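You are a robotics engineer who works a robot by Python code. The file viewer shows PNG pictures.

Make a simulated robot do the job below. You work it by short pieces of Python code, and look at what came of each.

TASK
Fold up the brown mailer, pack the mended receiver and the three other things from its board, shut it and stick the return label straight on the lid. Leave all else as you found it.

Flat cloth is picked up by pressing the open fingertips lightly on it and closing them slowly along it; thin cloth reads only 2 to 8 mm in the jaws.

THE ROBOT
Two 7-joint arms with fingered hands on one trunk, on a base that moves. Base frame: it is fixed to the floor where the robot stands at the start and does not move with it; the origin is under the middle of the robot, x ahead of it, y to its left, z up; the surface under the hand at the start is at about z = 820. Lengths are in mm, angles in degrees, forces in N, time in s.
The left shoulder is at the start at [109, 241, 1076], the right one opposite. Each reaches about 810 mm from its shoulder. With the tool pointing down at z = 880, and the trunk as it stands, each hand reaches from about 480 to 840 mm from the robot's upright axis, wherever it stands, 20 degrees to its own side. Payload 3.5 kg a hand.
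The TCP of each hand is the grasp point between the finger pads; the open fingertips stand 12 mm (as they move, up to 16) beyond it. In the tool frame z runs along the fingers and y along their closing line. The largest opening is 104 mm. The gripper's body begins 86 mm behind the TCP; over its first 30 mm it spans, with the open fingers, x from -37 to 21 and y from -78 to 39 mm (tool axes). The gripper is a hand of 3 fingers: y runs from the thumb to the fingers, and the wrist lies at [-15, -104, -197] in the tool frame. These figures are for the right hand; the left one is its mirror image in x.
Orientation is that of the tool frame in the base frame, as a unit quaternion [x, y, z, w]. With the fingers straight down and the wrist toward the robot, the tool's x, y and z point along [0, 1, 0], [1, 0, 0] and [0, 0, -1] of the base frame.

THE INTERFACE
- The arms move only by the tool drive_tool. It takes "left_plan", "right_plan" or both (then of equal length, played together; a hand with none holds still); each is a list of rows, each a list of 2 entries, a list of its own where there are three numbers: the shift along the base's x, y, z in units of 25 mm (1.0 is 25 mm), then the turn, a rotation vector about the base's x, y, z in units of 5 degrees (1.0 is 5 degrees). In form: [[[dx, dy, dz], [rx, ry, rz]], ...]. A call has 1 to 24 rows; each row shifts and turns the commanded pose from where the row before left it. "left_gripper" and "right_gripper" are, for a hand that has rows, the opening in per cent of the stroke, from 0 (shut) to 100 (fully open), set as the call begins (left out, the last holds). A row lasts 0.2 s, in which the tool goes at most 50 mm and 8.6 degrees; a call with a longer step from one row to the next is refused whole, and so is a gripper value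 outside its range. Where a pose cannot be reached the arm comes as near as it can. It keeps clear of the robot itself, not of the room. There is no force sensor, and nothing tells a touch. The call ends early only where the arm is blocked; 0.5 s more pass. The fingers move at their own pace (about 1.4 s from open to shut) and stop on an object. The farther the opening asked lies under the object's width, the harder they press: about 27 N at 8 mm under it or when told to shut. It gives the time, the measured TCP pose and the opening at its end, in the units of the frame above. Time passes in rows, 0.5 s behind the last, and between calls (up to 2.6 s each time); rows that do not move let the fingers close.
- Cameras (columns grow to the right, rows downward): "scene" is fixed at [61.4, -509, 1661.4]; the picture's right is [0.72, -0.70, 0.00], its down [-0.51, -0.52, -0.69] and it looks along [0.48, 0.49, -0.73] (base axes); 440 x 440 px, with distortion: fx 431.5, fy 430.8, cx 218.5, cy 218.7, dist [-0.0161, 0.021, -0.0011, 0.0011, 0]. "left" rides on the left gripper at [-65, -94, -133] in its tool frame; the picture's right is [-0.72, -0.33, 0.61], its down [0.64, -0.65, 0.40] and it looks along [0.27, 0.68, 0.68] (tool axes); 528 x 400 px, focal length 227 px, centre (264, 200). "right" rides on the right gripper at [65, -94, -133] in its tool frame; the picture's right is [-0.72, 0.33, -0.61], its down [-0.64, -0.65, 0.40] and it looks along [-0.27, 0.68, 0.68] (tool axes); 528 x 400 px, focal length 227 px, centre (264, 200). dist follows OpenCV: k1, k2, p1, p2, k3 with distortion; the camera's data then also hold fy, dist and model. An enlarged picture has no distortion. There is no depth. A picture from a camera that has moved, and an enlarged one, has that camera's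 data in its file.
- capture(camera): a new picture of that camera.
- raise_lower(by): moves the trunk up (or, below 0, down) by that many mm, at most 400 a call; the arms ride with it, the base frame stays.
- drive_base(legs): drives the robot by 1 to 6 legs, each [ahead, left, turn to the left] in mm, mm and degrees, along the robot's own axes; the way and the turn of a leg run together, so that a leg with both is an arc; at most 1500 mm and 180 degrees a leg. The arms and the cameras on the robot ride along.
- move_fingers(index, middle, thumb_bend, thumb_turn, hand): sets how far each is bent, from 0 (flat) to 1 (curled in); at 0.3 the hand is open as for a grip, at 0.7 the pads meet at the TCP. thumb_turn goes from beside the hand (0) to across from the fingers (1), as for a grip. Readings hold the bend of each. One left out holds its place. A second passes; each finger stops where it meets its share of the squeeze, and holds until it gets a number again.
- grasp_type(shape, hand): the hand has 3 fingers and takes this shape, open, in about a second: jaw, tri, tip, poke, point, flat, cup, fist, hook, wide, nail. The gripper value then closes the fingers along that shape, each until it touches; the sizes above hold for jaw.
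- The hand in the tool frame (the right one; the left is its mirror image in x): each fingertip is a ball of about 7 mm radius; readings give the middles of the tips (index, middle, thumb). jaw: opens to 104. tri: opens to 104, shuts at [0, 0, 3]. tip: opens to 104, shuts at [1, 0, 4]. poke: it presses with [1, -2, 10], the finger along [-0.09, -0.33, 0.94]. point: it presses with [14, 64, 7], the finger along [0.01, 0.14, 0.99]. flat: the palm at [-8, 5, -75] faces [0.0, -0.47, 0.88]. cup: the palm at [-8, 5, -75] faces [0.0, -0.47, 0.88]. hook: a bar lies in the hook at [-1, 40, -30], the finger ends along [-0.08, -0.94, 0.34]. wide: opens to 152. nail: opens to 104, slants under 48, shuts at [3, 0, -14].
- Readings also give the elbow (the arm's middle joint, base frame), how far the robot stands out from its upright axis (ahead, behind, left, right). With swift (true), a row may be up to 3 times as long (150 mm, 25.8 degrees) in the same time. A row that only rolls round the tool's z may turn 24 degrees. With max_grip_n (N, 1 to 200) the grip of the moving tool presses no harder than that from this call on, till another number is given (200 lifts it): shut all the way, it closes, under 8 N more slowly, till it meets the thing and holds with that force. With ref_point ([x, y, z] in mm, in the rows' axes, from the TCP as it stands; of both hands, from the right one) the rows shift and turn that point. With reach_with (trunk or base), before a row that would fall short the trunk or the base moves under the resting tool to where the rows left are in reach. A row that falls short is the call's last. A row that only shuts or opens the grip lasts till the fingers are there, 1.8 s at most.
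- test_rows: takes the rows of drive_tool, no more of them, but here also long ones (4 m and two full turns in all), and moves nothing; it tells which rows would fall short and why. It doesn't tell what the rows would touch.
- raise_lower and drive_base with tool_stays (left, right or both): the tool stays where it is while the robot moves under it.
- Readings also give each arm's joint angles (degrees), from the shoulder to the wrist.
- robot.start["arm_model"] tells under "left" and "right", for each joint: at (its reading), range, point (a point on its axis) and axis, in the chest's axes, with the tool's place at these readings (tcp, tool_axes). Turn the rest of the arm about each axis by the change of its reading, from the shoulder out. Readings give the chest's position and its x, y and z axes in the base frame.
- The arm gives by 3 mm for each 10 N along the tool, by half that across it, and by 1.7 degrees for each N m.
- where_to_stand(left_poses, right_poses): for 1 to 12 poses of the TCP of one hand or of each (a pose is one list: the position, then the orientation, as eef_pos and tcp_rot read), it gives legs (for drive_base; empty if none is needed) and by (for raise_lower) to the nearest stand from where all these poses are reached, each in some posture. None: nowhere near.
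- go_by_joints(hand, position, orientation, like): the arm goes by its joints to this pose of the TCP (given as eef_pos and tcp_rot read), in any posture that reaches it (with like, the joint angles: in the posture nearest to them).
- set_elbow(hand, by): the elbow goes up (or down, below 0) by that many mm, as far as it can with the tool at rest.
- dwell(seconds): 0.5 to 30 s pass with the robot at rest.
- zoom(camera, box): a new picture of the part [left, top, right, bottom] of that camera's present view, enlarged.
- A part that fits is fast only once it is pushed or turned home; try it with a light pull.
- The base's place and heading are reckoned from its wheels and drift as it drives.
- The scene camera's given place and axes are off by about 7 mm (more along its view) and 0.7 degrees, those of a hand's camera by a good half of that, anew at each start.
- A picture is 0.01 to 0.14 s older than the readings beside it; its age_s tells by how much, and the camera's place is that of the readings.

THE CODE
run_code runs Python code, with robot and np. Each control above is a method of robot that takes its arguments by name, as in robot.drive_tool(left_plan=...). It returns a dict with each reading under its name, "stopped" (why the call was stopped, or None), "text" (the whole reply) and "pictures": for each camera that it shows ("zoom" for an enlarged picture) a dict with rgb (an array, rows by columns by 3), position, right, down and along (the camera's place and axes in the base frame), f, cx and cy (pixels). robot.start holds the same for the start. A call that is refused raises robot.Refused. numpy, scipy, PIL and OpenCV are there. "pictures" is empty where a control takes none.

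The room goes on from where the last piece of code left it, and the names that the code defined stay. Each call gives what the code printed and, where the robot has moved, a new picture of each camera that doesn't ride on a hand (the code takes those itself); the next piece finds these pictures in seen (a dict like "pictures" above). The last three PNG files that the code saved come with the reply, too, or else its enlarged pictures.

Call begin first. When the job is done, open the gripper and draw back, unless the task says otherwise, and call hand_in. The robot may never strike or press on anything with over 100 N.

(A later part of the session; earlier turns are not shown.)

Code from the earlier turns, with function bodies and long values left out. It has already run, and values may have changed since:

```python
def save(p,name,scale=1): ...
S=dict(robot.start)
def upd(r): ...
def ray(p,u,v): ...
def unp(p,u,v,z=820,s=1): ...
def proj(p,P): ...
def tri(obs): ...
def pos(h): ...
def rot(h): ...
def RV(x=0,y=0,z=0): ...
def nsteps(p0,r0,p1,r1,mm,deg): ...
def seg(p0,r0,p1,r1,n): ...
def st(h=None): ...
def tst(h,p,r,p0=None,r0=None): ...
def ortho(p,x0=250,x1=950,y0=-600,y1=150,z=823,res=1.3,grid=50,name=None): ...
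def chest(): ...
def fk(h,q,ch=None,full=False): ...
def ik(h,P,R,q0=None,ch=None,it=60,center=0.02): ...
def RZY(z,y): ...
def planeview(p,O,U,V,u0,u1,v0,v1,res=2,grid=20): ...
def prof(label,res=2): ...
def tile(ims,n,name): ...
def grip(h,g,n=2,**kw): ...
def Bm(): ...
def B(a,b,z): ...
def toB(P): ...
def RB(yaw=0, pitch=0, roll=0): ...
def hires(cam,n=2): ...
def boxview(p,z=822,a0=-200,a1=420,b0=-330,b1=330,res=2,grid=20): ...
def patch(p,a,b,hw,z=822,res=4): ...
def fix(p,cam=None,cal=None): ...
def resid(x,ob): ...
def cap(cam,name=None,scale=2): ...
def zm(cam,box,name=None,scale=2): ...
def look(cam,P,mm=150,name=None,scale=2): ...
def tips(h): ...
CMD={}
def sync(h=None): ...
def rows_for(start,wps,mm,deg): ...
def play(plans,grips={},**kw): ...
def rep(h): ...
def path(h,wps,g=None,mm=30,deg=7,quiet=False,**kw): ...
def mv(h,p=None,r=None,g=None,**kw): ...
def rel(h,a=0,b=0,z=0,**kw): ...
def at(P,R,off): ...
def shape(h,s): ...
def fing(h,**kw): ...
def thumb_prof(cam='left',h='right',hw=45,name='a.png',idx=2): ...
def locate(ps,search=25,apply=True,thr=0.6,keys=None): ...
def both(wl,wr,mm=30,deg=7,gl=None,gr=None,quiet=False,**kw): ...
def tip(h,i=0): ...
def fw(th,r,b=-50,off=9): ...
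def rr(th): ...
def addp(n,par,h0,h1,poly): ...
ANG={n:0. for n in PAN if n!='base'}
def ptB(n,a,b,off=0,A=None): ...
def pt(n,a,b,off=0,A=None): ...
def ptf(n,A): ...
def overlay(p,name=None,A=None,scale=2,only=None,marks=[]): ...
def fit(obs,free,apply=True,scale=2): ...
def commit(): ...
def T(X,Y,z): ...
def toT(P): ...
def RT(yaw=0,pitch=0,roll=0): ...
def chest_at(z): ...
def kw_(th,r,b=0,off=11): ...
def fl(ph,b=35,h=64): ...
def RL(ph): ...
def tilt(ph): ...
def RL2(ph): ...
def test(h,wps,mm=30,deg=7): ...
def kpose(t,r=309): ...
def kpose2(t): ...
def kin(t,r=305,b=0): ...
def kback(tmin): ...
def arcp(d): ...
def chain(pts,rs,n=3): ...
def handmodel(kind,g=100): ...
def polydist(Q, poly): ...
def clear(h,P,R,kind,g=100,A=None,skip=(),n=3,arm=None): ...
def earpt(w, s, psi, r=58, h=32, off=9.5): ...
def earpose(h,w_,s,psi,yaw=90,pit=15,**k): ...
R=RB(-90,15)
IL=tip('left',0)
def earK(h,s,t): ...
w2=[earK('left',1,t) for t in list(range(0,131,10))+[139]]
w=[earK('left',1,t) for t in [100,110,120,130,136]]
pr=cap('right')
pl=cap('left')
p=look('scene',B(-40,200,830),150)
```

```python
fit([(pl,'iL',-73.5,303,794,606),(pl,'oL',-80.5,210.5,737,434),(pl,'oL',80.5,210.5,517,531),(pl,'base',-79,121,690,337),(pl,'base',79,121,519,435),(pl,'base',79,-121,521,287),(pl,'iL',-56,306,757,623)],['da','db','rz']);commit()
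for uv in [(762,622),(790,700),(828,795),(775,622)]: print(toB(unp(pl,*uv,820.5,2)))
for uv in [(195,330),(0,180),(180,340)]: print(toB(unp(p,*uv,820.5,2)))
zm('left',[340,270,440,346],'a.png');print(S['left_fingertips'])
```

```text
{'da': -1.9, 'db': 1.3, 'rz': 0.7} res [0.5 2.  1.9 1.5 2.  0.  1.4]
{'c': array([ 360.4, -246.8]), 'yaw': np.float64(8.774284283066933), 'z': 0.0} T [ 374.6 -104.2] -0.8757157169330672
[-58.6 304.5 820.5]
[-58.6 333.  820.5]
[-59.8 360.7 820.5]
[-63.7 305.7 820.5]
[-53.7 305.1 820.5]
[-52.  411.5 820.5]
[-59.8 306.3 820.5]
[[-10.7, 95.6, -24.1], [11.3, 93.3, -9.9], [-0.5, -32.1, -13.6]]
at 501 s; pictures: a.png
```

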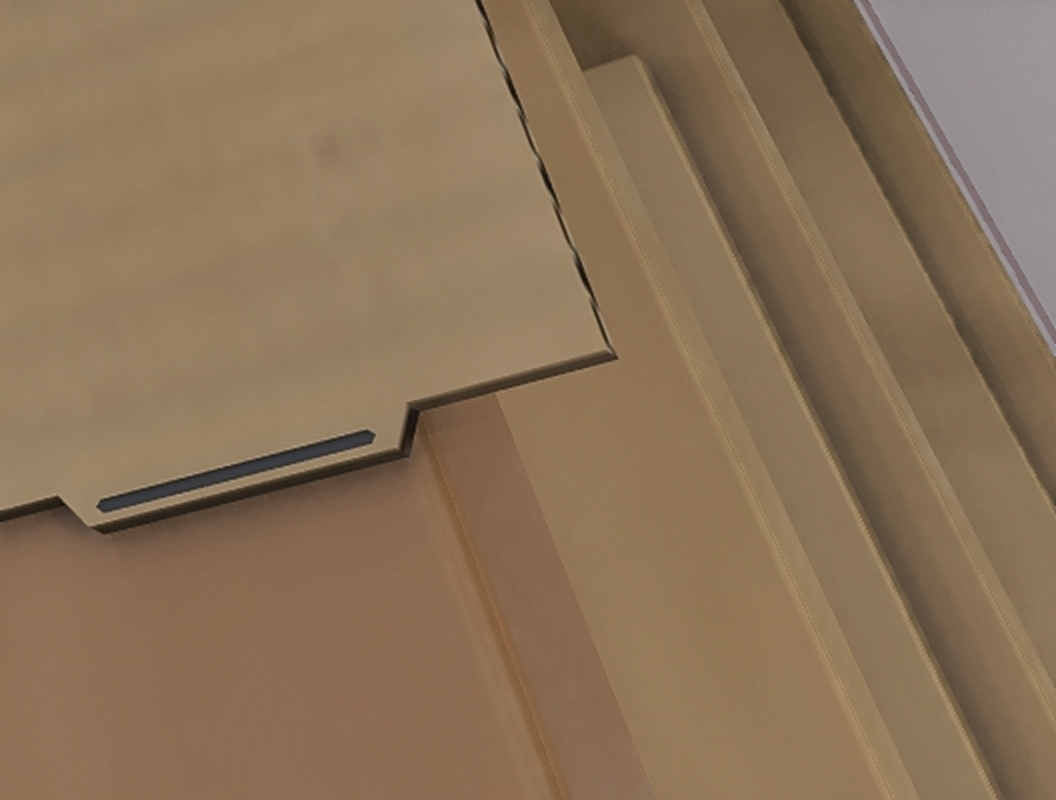

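```python
fing('left',index=0.0,middle=0.0);upd(robot.dwell(seconds=1));print(S['left_fingertips'])
TH=tip('left',2)
def sd(s,th,r,a,off=11):
    t=np.radians(th);return B(a,s*(123+r*np.cos(t)+off*np.sin(t)),823.5+r*np.sin(t)-off*np.cos(t))
R=RB(-78,13)
w=[at(B(-70,322,860),R,TH),at(B(-70,322,809),R,TH),at(B(-69.5,296,809),R,TH)]
print(clear('left',*w[-1],'scoop',n=5))
if test('left',w):
    path('left',w[:1]);path('left',w[1:],mm=10)
    look('left',tips('left')[2],50,'l.png')
    path('left',[at(sd(1,t,172,a),R,TH) for t,a in [(1,-69),(4,-68),(7,-66),(10,-60),(15,-52),(20,-50),(25,-50),(30,-50)]],mm=7)
    ANG.update(oL=27,sL=2,iL=2)
    overlay(look('scene',B(0,150,880),220),'a.png');overlay(cap('right'),'r.png')
```

```text
left [0.0, 0.01, 0.38, 1.0] [[-10.7, 95.6, -24.1], [11.2, 105.3, -18.6], [-0.5, -32.1, -13.6]]
[[-10.7, 95.6, -24.1], [10.9, 106.1, -20.0], [-0.5, -32.1, -13.6]]
thumb-table -18 thumb-iL 2 middle-oL 17 index-oL 17 middle-table 20
every row is in reach
left B [-60.9 289.8 853.8] err [ 1.5  1.2 -0.2] rot 0.2 w 113.5 J [71, 70, -91, 114, 114, -33, -60] elb [4, 316, 1127]
left B [-60.6 263.4 803.8] err [1.3 0.9 0.8] rot 0.3 w 113.5 J [67, 62, -95, 109, 111, -26, -61] elb [29, 302, 1101]
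left B [-41.7 246.1 894.1] err [0.6 2.2 0.2] rot 0.2 w 114.1 J [80, 64, -93, 116, 107, -34, -44] elb [41, 307, 1134]
at 510 s; pictures: scene, l.png, a.png, r.png
```

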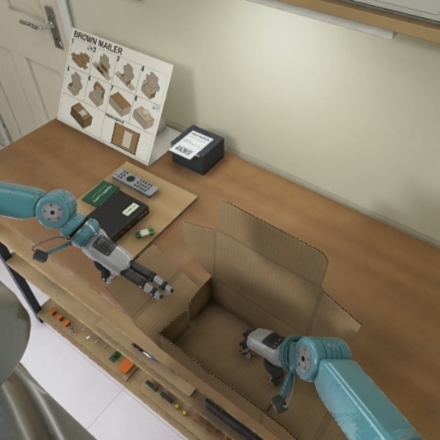

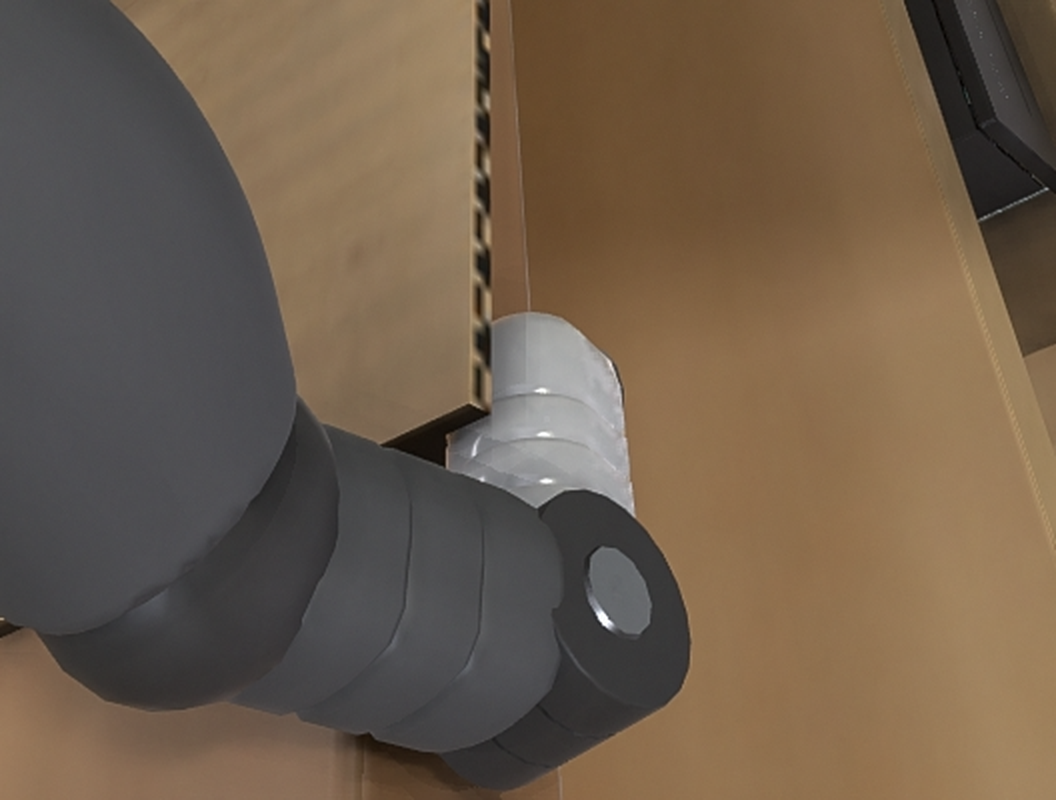

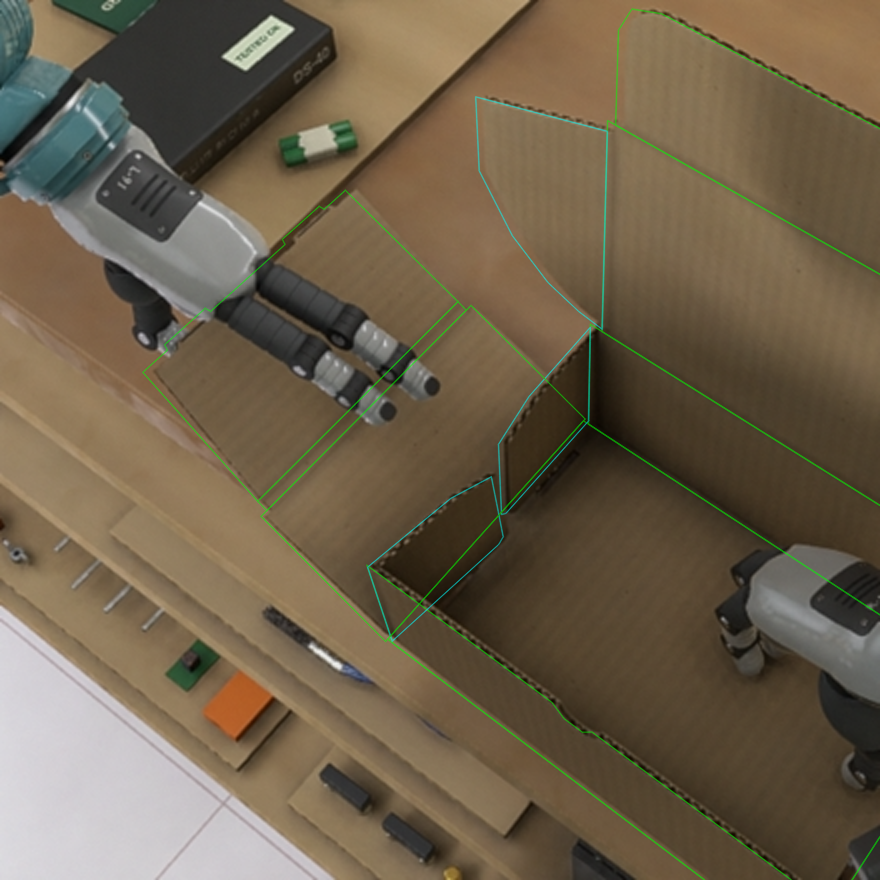

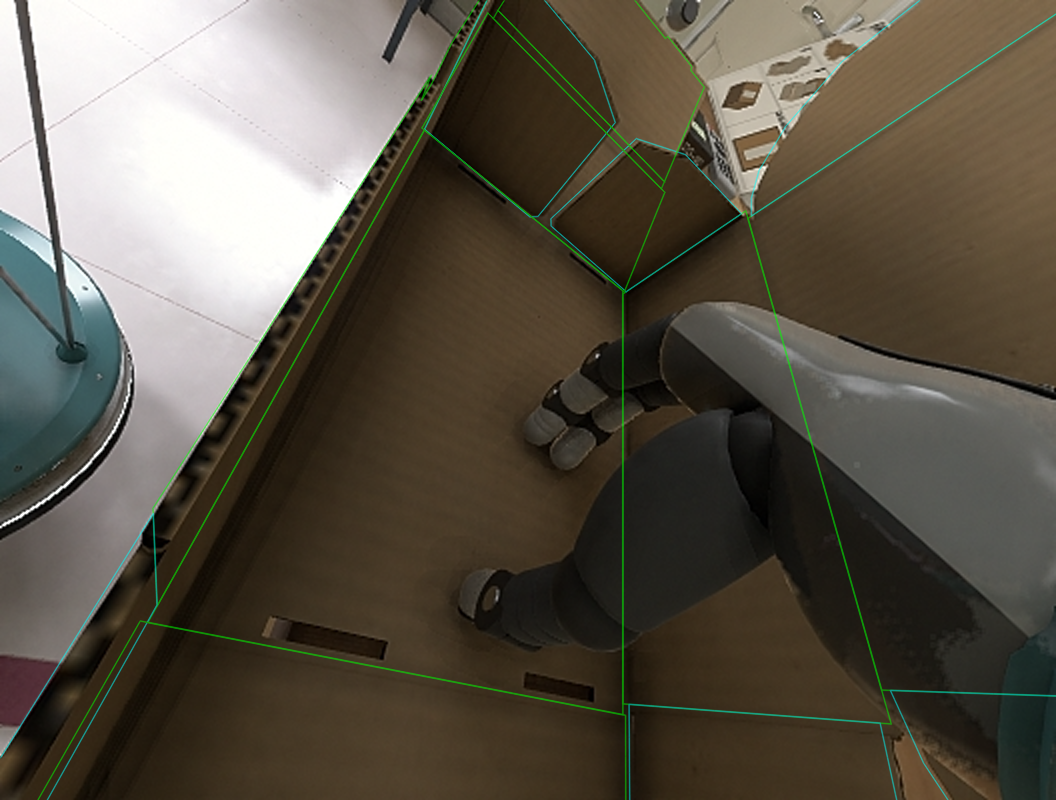

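```python
def sp(s,t): return at(sd(s,t,np.interp(t,[30,60,95],[172,166,160]),np.interp(t,[30,60],[-50,-15])),RB(-s*np.interp(t,[30,60],[78,90]),13),TH)
w=[sp(1,t) for t in range(35,96,5)]
print(clear('left',*w[-1],'scoop',n=5,A={**ANG,'oL':90,'sL':5,'iL':5}))
if test('left',w):
    path('left',w,mm=8)
    ANG.update(oL=89,sL=5,iL=5)
    overlay(look('scene',B(0,100,900),200),'a.png');overlay(cap('right'),'r.png');overlay(cap('left'),'l.png');rep('right')
```

```text
thumb-iL -1 palm-iL 47 index-iL 56 thumb-sL 58 middle-iL 61
every row is in reach
left B [-11.9  89.3 977.7] err [ 2.6  3.7 -0.1] rot 0.5 w 114.1 J [93, 34, -91, 104, 108, -42, -31] elb [169, 214, 1163]
right B [ 10.5 -62.1 834.4] err [1.3 1.3 6.9] rot 0.5 w 56.8 J [91, 50, -111, 102, 102, -32, -35] elb [244, -626, 1154]
at 516 s; pictures: scene, a.png, r.png, l.png
```

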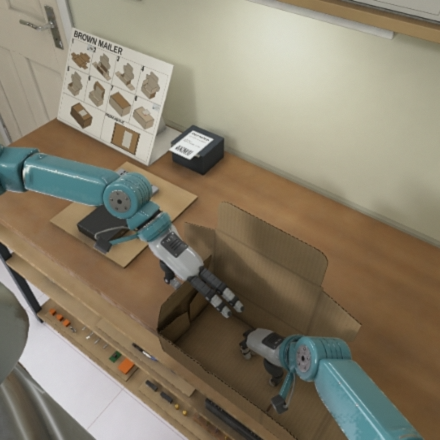

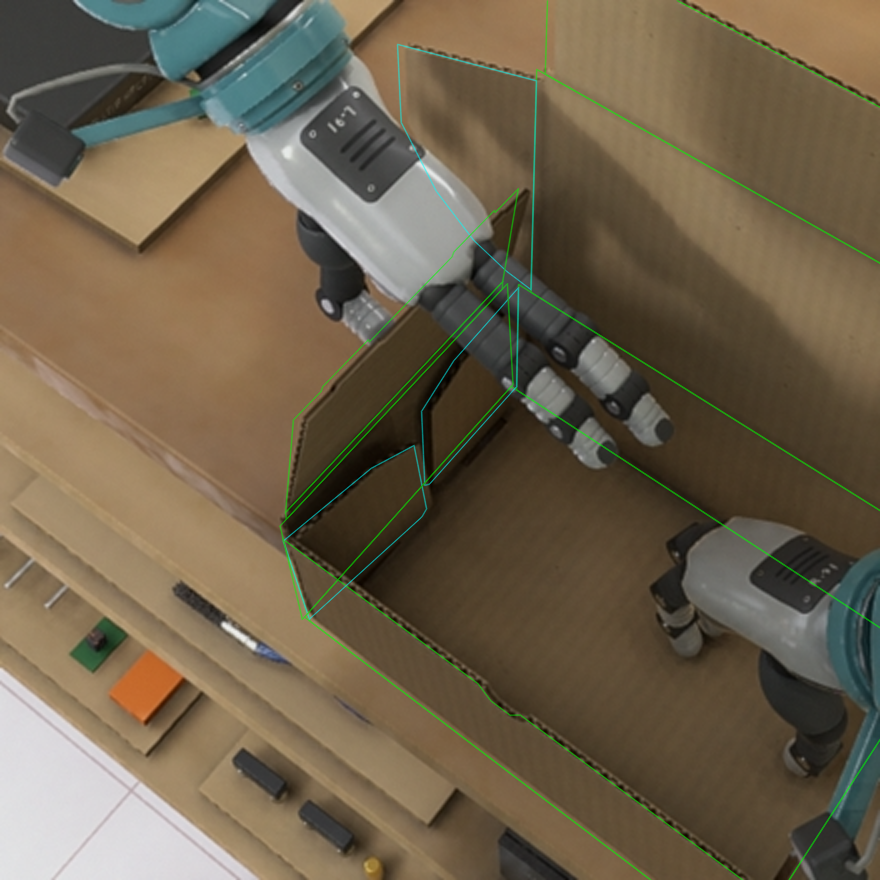

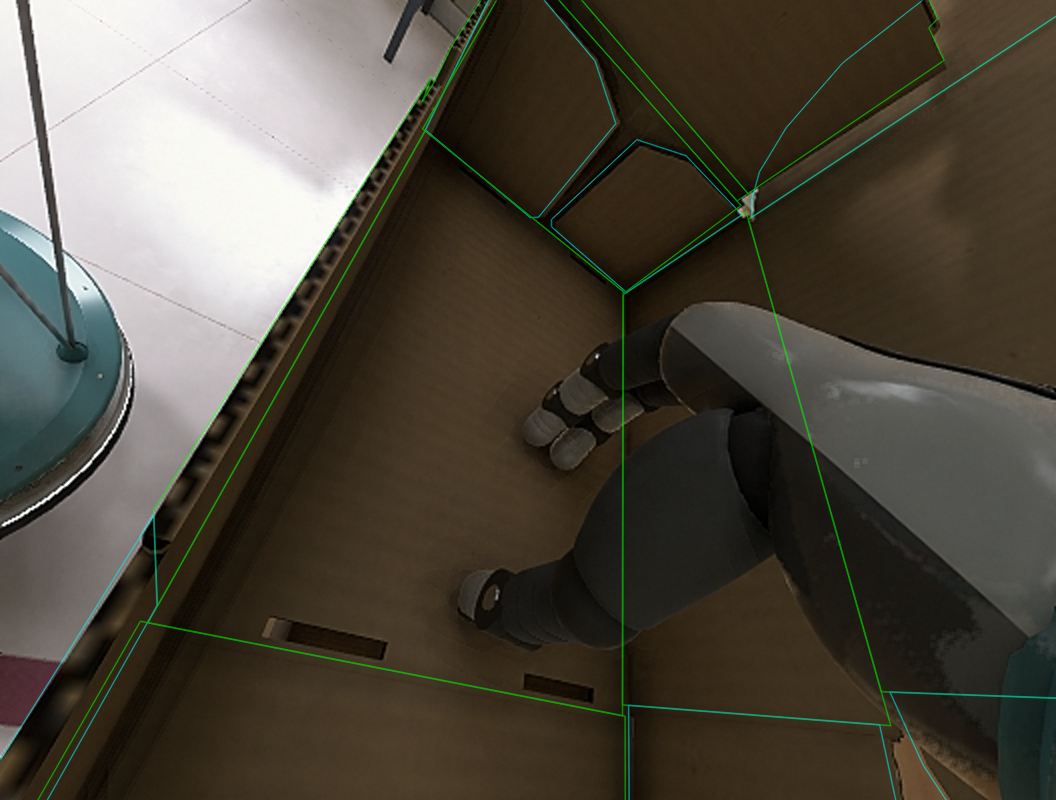

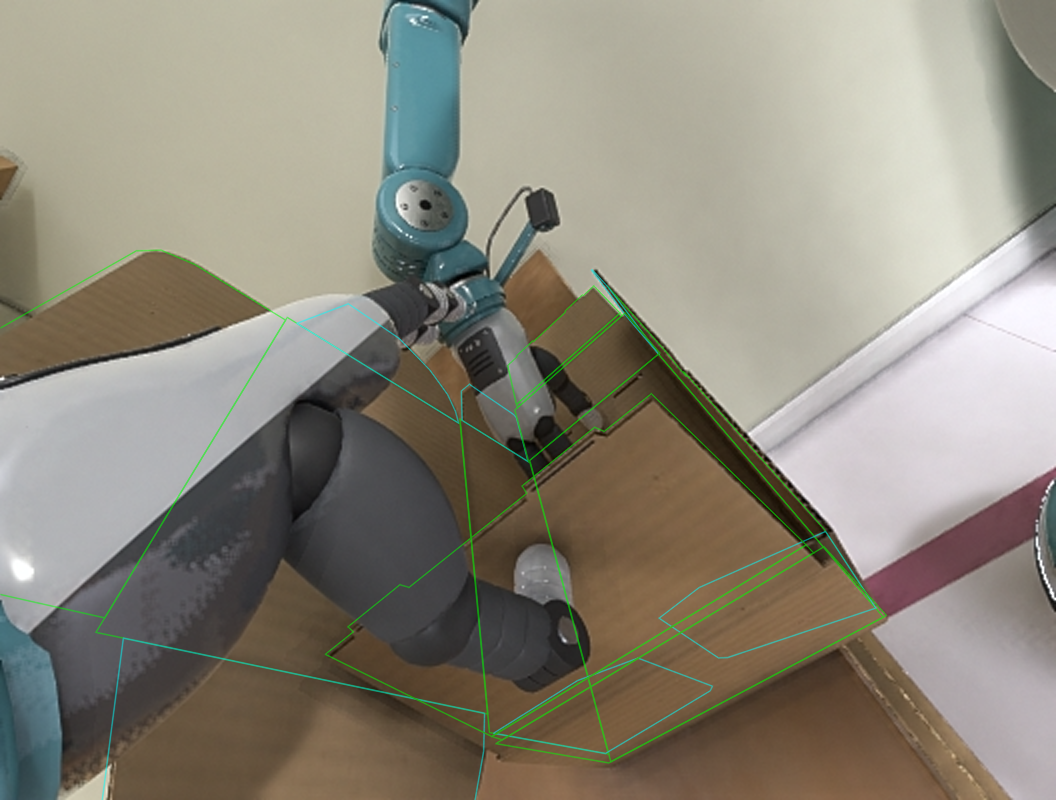

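```python
def ip(s,ph,r,a,off=10.5,o=90):
    # point off the outer face of the inner panel, r from its crease
    n='L' if s>0 else 'R';return pt('i'+n,a,s*(217+r),-off,{**ANG,'o'+n:o,'s'+n:ph/2,'i'+n:ph/2})
w=[at(ip(1,ph,66,-12),RB(-90,np.interp(ph,[10,60],[13,30])),TH) for ph in range(15,76,10)]
print(clear('left',*w[-1],'scoop',n=5,A={**ANG,'oL':90,'sL':37,'iL':37}))
if test('left',w):
    path('left',w,mm=7,deg=4)
    ANG.update(oL=90,sL=36,iL=36)
    overlay(look('scene',B(0,100,900),200),'a.png');overlay(cap('right'),'r.png');overlay(cap('left'),'l.png');rep('right')
```

```text
thumb-iL -0 thumb-sL 35 thumb-eFL 38 thumb-oL 41 wrist-dL 42
every row is in reach
left B [ -9.5  26.6 949. ] err [2.  3.2 1.3] rot 0.4 w 113.3 J [76, 29, -83, 98, 114, -31, -49] elb [163, 188, 1086]
right B [ 10.9 -63.6 836. ] err [ 1.8 -0.2  8.5] rot 0.2 w 50.5 J [91, 50, -111, 102, 102, -32, -35] elb [244, -626, 1154]
at 519 s; pictures: scene, a.png, r.png, l.png
```

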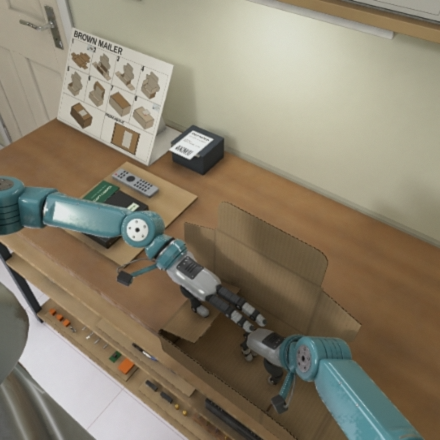

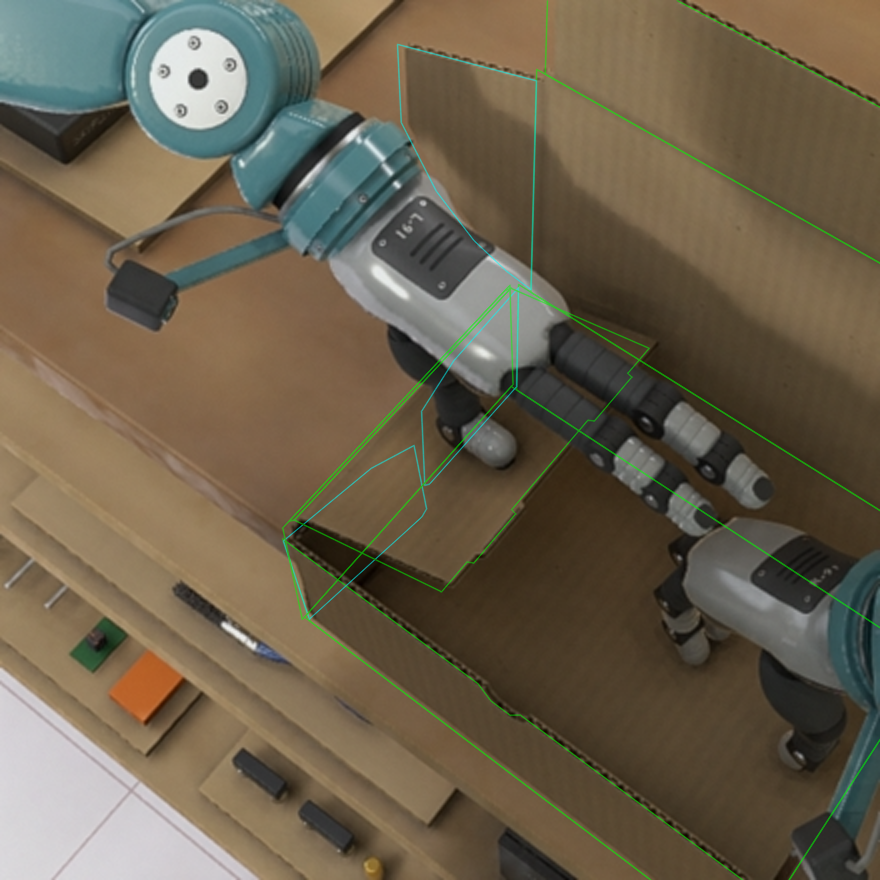

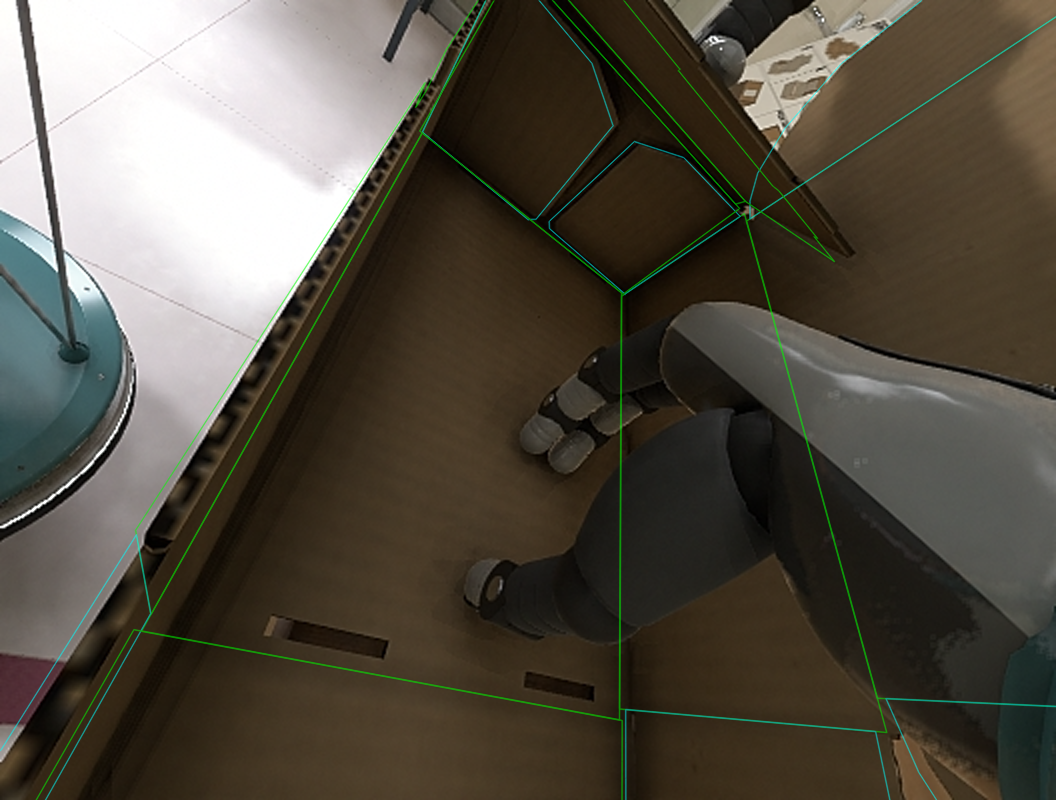

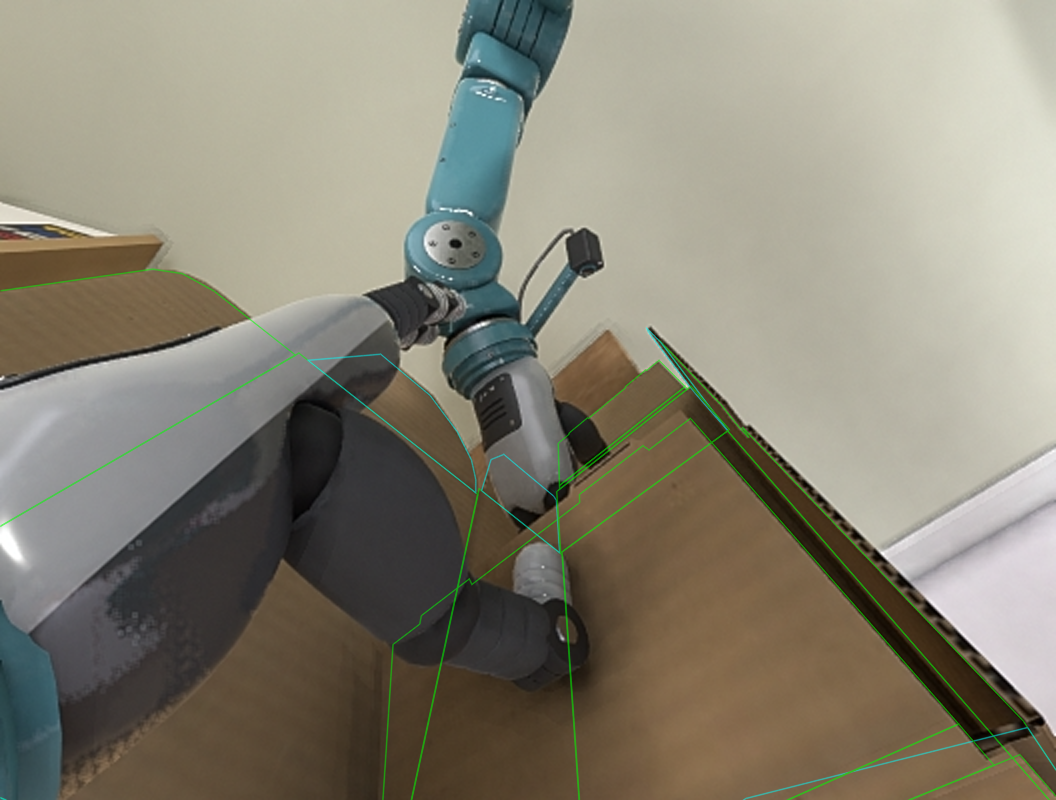

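```python
R=RB(-90,30)
w=[at(ip(1,ph,66,-12,o=o),R,TH) for ph,o in [(60,87),(50,78),(42,65),(35,52),(30,42)]]+[at(B(-12,270,990),R,TH)]
path('left',w,mm=12)
shape('left','jaw');grip('left',65,max_grip_n=200)
ANG.update(oL=58,sL=19,iL=19)
p=look('scene',B(0,130,900),200);overlay(p,'a.png');pr=cap('right');overlay(pr,'r.png');pl=cap('left');overlay(pl,'l.png');print(S['left_fingertips'])
```

```text
left B [-10.7 238.5 997. ] err [0.8 3.1 2.7] rot 0.3 w 113.4 J [70, 60, -67, 103, 136, -54, -70] elb [49, 298, 1116]
[[-5.5, 39.6, 4.2], [10.9, 40.5, 3.2], [-1.0, -41.5, 3.6]]
at 527 s; pictures: scene, a.png, r.png, l.png
```

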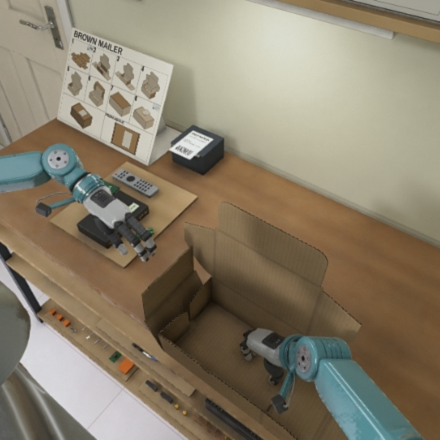

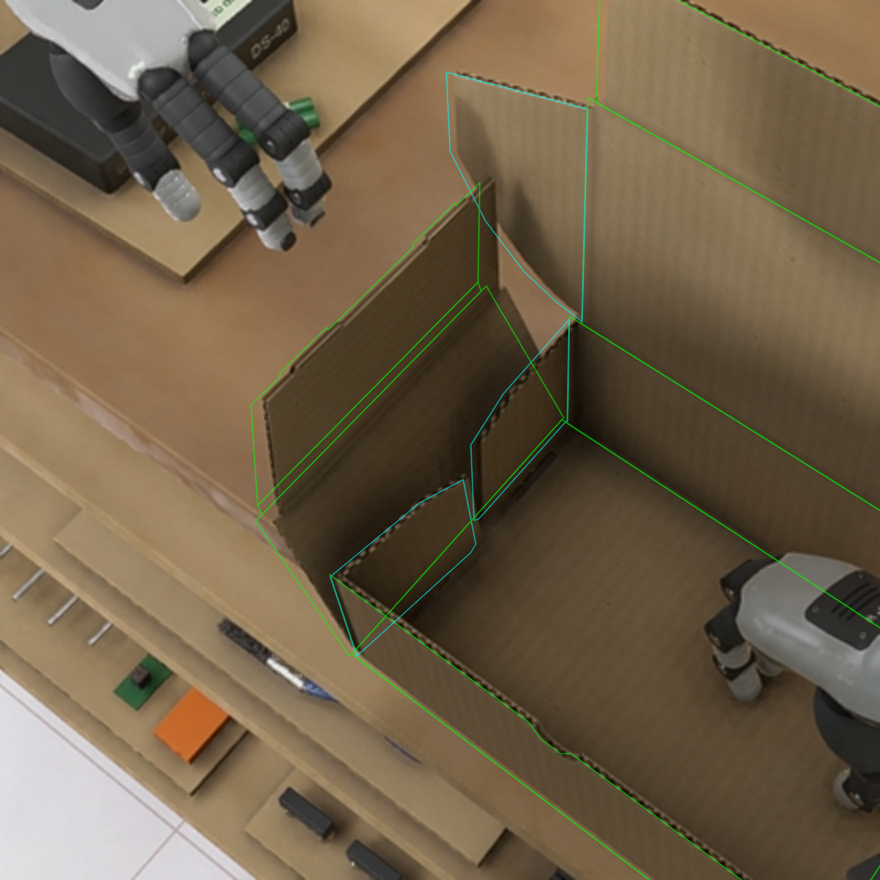

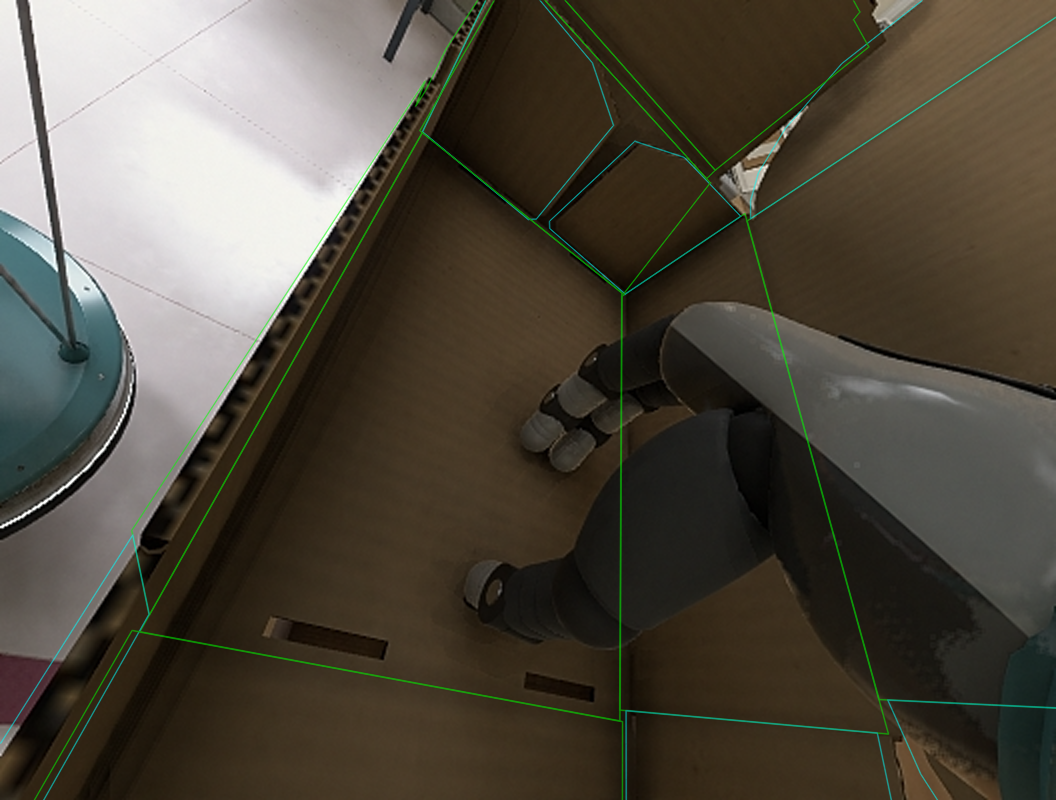

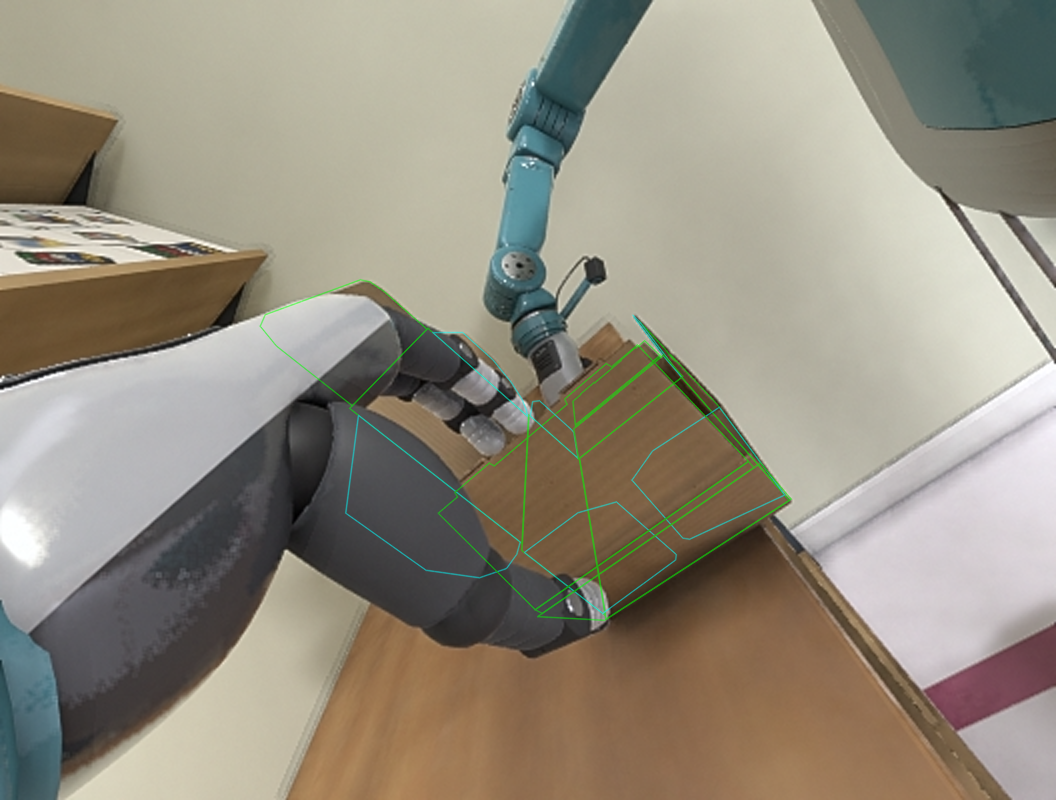

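```python
def FM(g): return np.array([0,7+0.515*g,3.7])
def jawpose(s,ph,ht,r=60,a=-2,bt=133.5):
    Fp=toB(ip(s,ph,r,a,off=10));Tp=np.array([a,s*bt,823.5+ht]);d=Fp-Tp;L=np.linalg.norm(d)
    g=(L-15)/1.03;pit=np.degrees(np.arctan2(d[2],abs(d[1])));R=RB(-s*90,pit)
    return at(B(*Fp),R,FM(g)),g,pit
R=RB(-90,32)
w=[at(ip(1,ph,62,-2,off=of,o=o),R,FM(65)) for ph,o,of in [(28,64,35),(28,64,12),(30,72,10),(34,80,10),(42,87,10),(52,90,10),(62,90,10)]]
w+=[at(ip(1,ph,61,-2,off=10),RB(-90,pit),FM(65)) for ph,pit in [(72,29),(82,25)]]
(P,R_),g,pit=jawpose(1,92,70);print(g,pit);w.append((P,R_))
for (P,R_),(ph,o) in zip(w,[(28,64),(28,64),(30,72),(34,80),(42,87),(52,90),(62,90),(72,90),(82,90),(92,90)]):
    print(ph,o,clear('left',P,R_,'jaw',65,A={**ANG,'oL':o,'sL':ph/2,'iL':ph/2},n=4))
if test('left',w):
    path('left',w[:1]);path('left',w[1:],mm=7,deg=4)
    ANG.update(oL=90,sL=46,iL=46)
    overlay(look('scene',B(0,100,900),200),'a.png');overlay(cap('right'),'r.png');overlay(cap('left'),'l.png');rep('right');print(S['left_fingertips'])
```

```text
64.27149521516554 21.617939224914522
28 64 middle-iL 25 index-iL 25 middle-sL 62 index-sL 63
28 64 middle-iL 2 index-iL 2 middle-sL 55 index-sL 56
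30 72 middle-iL -0 index-iL 0 middle-sL 54 index-sL 55
34 80 middle-iL -0 index-iL 0 thumb-iL 48 thumb-sL 48
42 87 middle-iL -0 index-iL 1 thumb-sL 31 thumb-iL 31
52 90 middle-iL -0 index-iL 1 thumb-sL 17 thumb-oL 17
62 90 middle-iL -0 index-iL 1 thumb-oL 7 thumb-sL 8
72 90 middle-iL -0 index-iL 1 thumb-oL 4 thumb-sL 6
82 90 middle-iL -0 index-iL 1 thumb-oL 2 thumb-sL 5
92 90 middle-iL 0 index-iL 1 thumb-oL 2 thumb-sL 6
every row is in reach
left B [  1.4 235.2 955.1] err [3.4 3.4 1.7] rot 0.3 w 66.9 J [64, 56, -66, 97, 137, -54, -78] elb [54, 289, 1090]
left B [  0.8  99.6 915.1] err [2.8 3.  3. ] rot 0.2 w 68.0 J [76, 37, -85, 97, 115, -38, -54] elb [143, 222, 1096]
right B [ 11.1 -63.4 835.6] err [1.9 0.  8.1] rot 0.1 w 52.6 J [91, 50, -111, 101, 102, -32, -35] elb [248, -624, 1155]
[[-6.0, 41.5, 4.4], [10.6, 41.9, 3.3], [-1.0, -41.5, 3.6]]
at 534 s; pictures: scene, a.png, r.png, l.png
```

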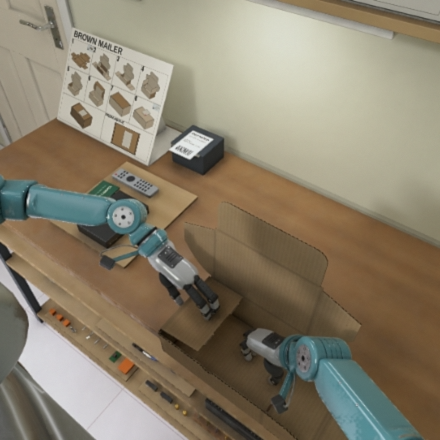

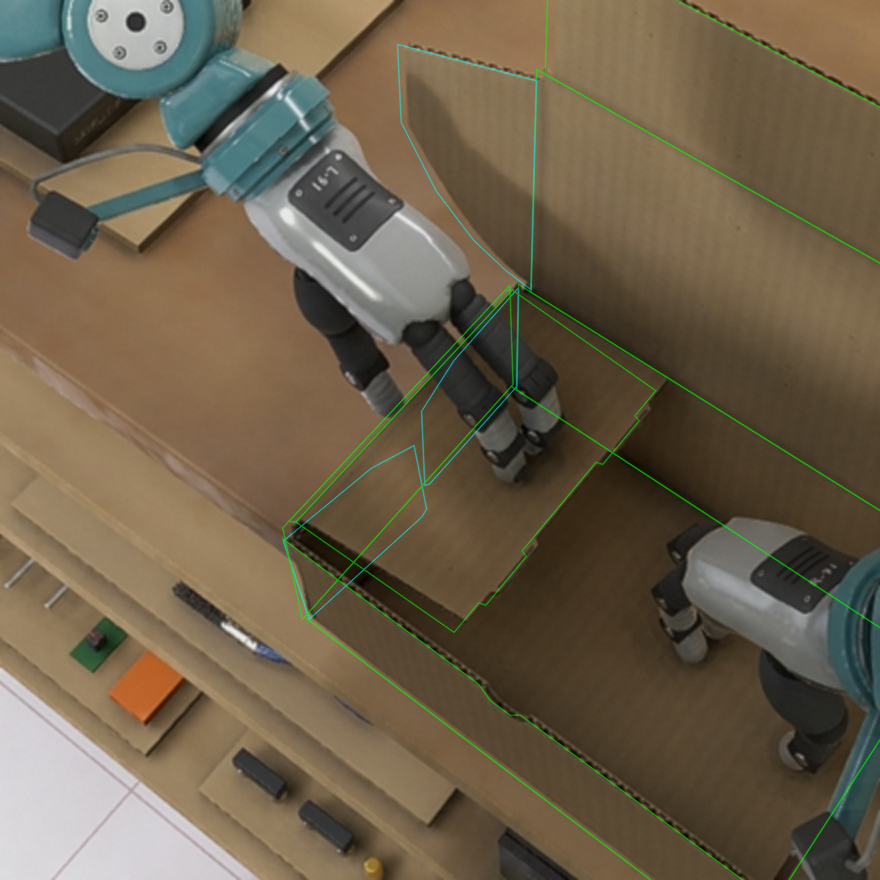

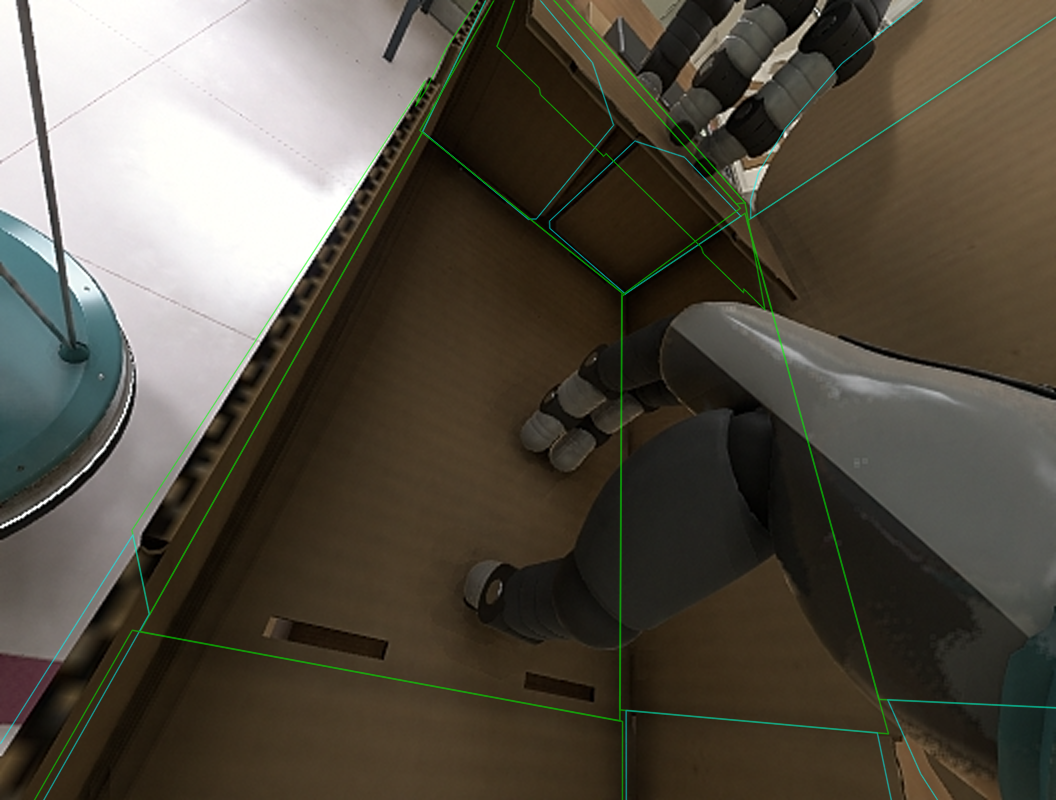

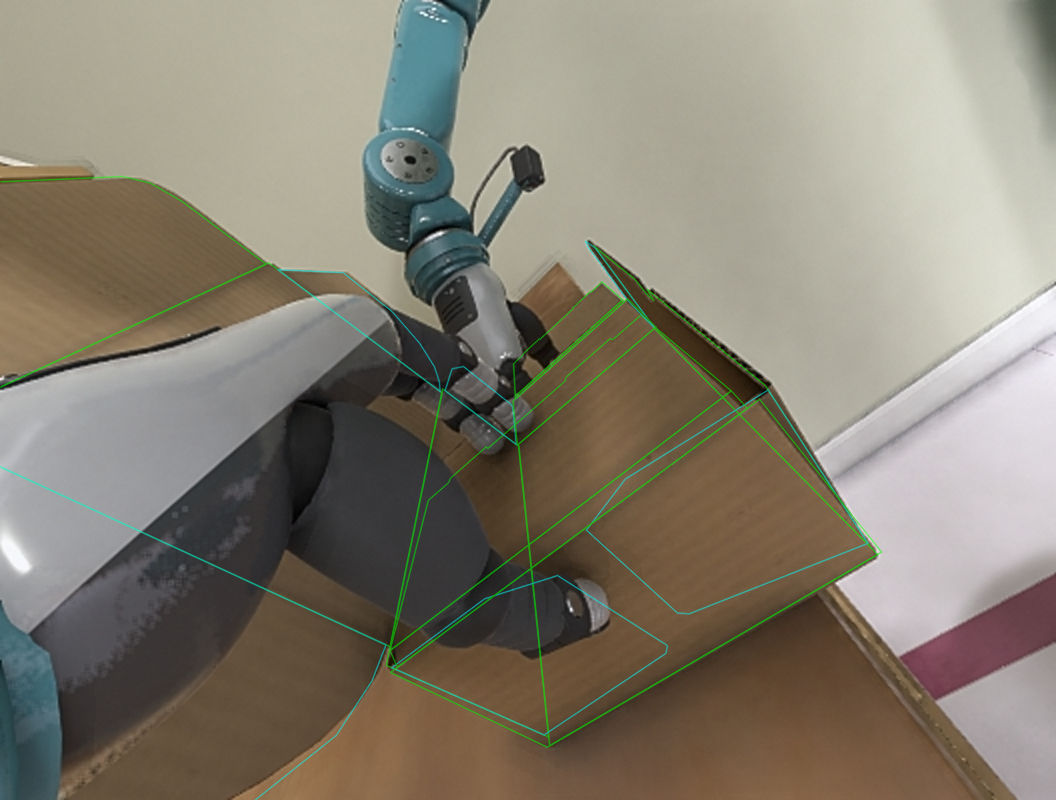

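```python
CMD['left']=(CMD['left'][0]+Bm().apply([2,2.5,1.5]),CMD['left'][1])
def roll_steps(h,s,steps,**kw):
    gl=None
    for ph,ht in steps:
        (P,R_),g,pit=jawpose(s,ph,ht,**kw)
        gg=float(np.clip(g,0,100))
        if gl is not None and abs(gg-gl)<3.5: gg=gl
        gl=gg
        mv(h,P,R_,g=gg,mm=8,deg=4,quiet=True);print(ph,'g %.0f pit %.0f'%(gg,pit),'w',S[h+'_grip_width'],'err',Bm().inv().apply(pos(h)-P),toB(tips(h))[:,1:].ravel())
roll_steps('left',1,[(106,63),(120,55),(134,47)])
ANG.update(oL=90,sL=66,iL=66)
overlay(look('scene',B(0,100,880),150),'a.png');overlay(cap('right'),'r.png');overlay(cap('left'),'l.png');rep('right')
```

```text
106 g 62 pit 16 w 63.6 err [1.3 1.  1.4] [ 58.4 909.   58.5 909.2 133.4 888.4]
120 g 58 pit 11 w 60.3 err [2.1 0.5 0.3] [ 60.1 893.2  60.3 892.7 135.2 878.8]
134 g 51 pit 7 w 49.6 err [1.8 1.1 1. ] [ 68.1 880.   66.9 879.5 130.8 872.6]
right B [ 11.1 -63.4 835.6] err [1.9 0.  8.1] rot 0.1 w 52.7 J [91, 50, -111, 102, 102, -32, -35] elb [247, -624, 1153]
at 537 s; pictures: scene, a.png, r.png, l.png
```

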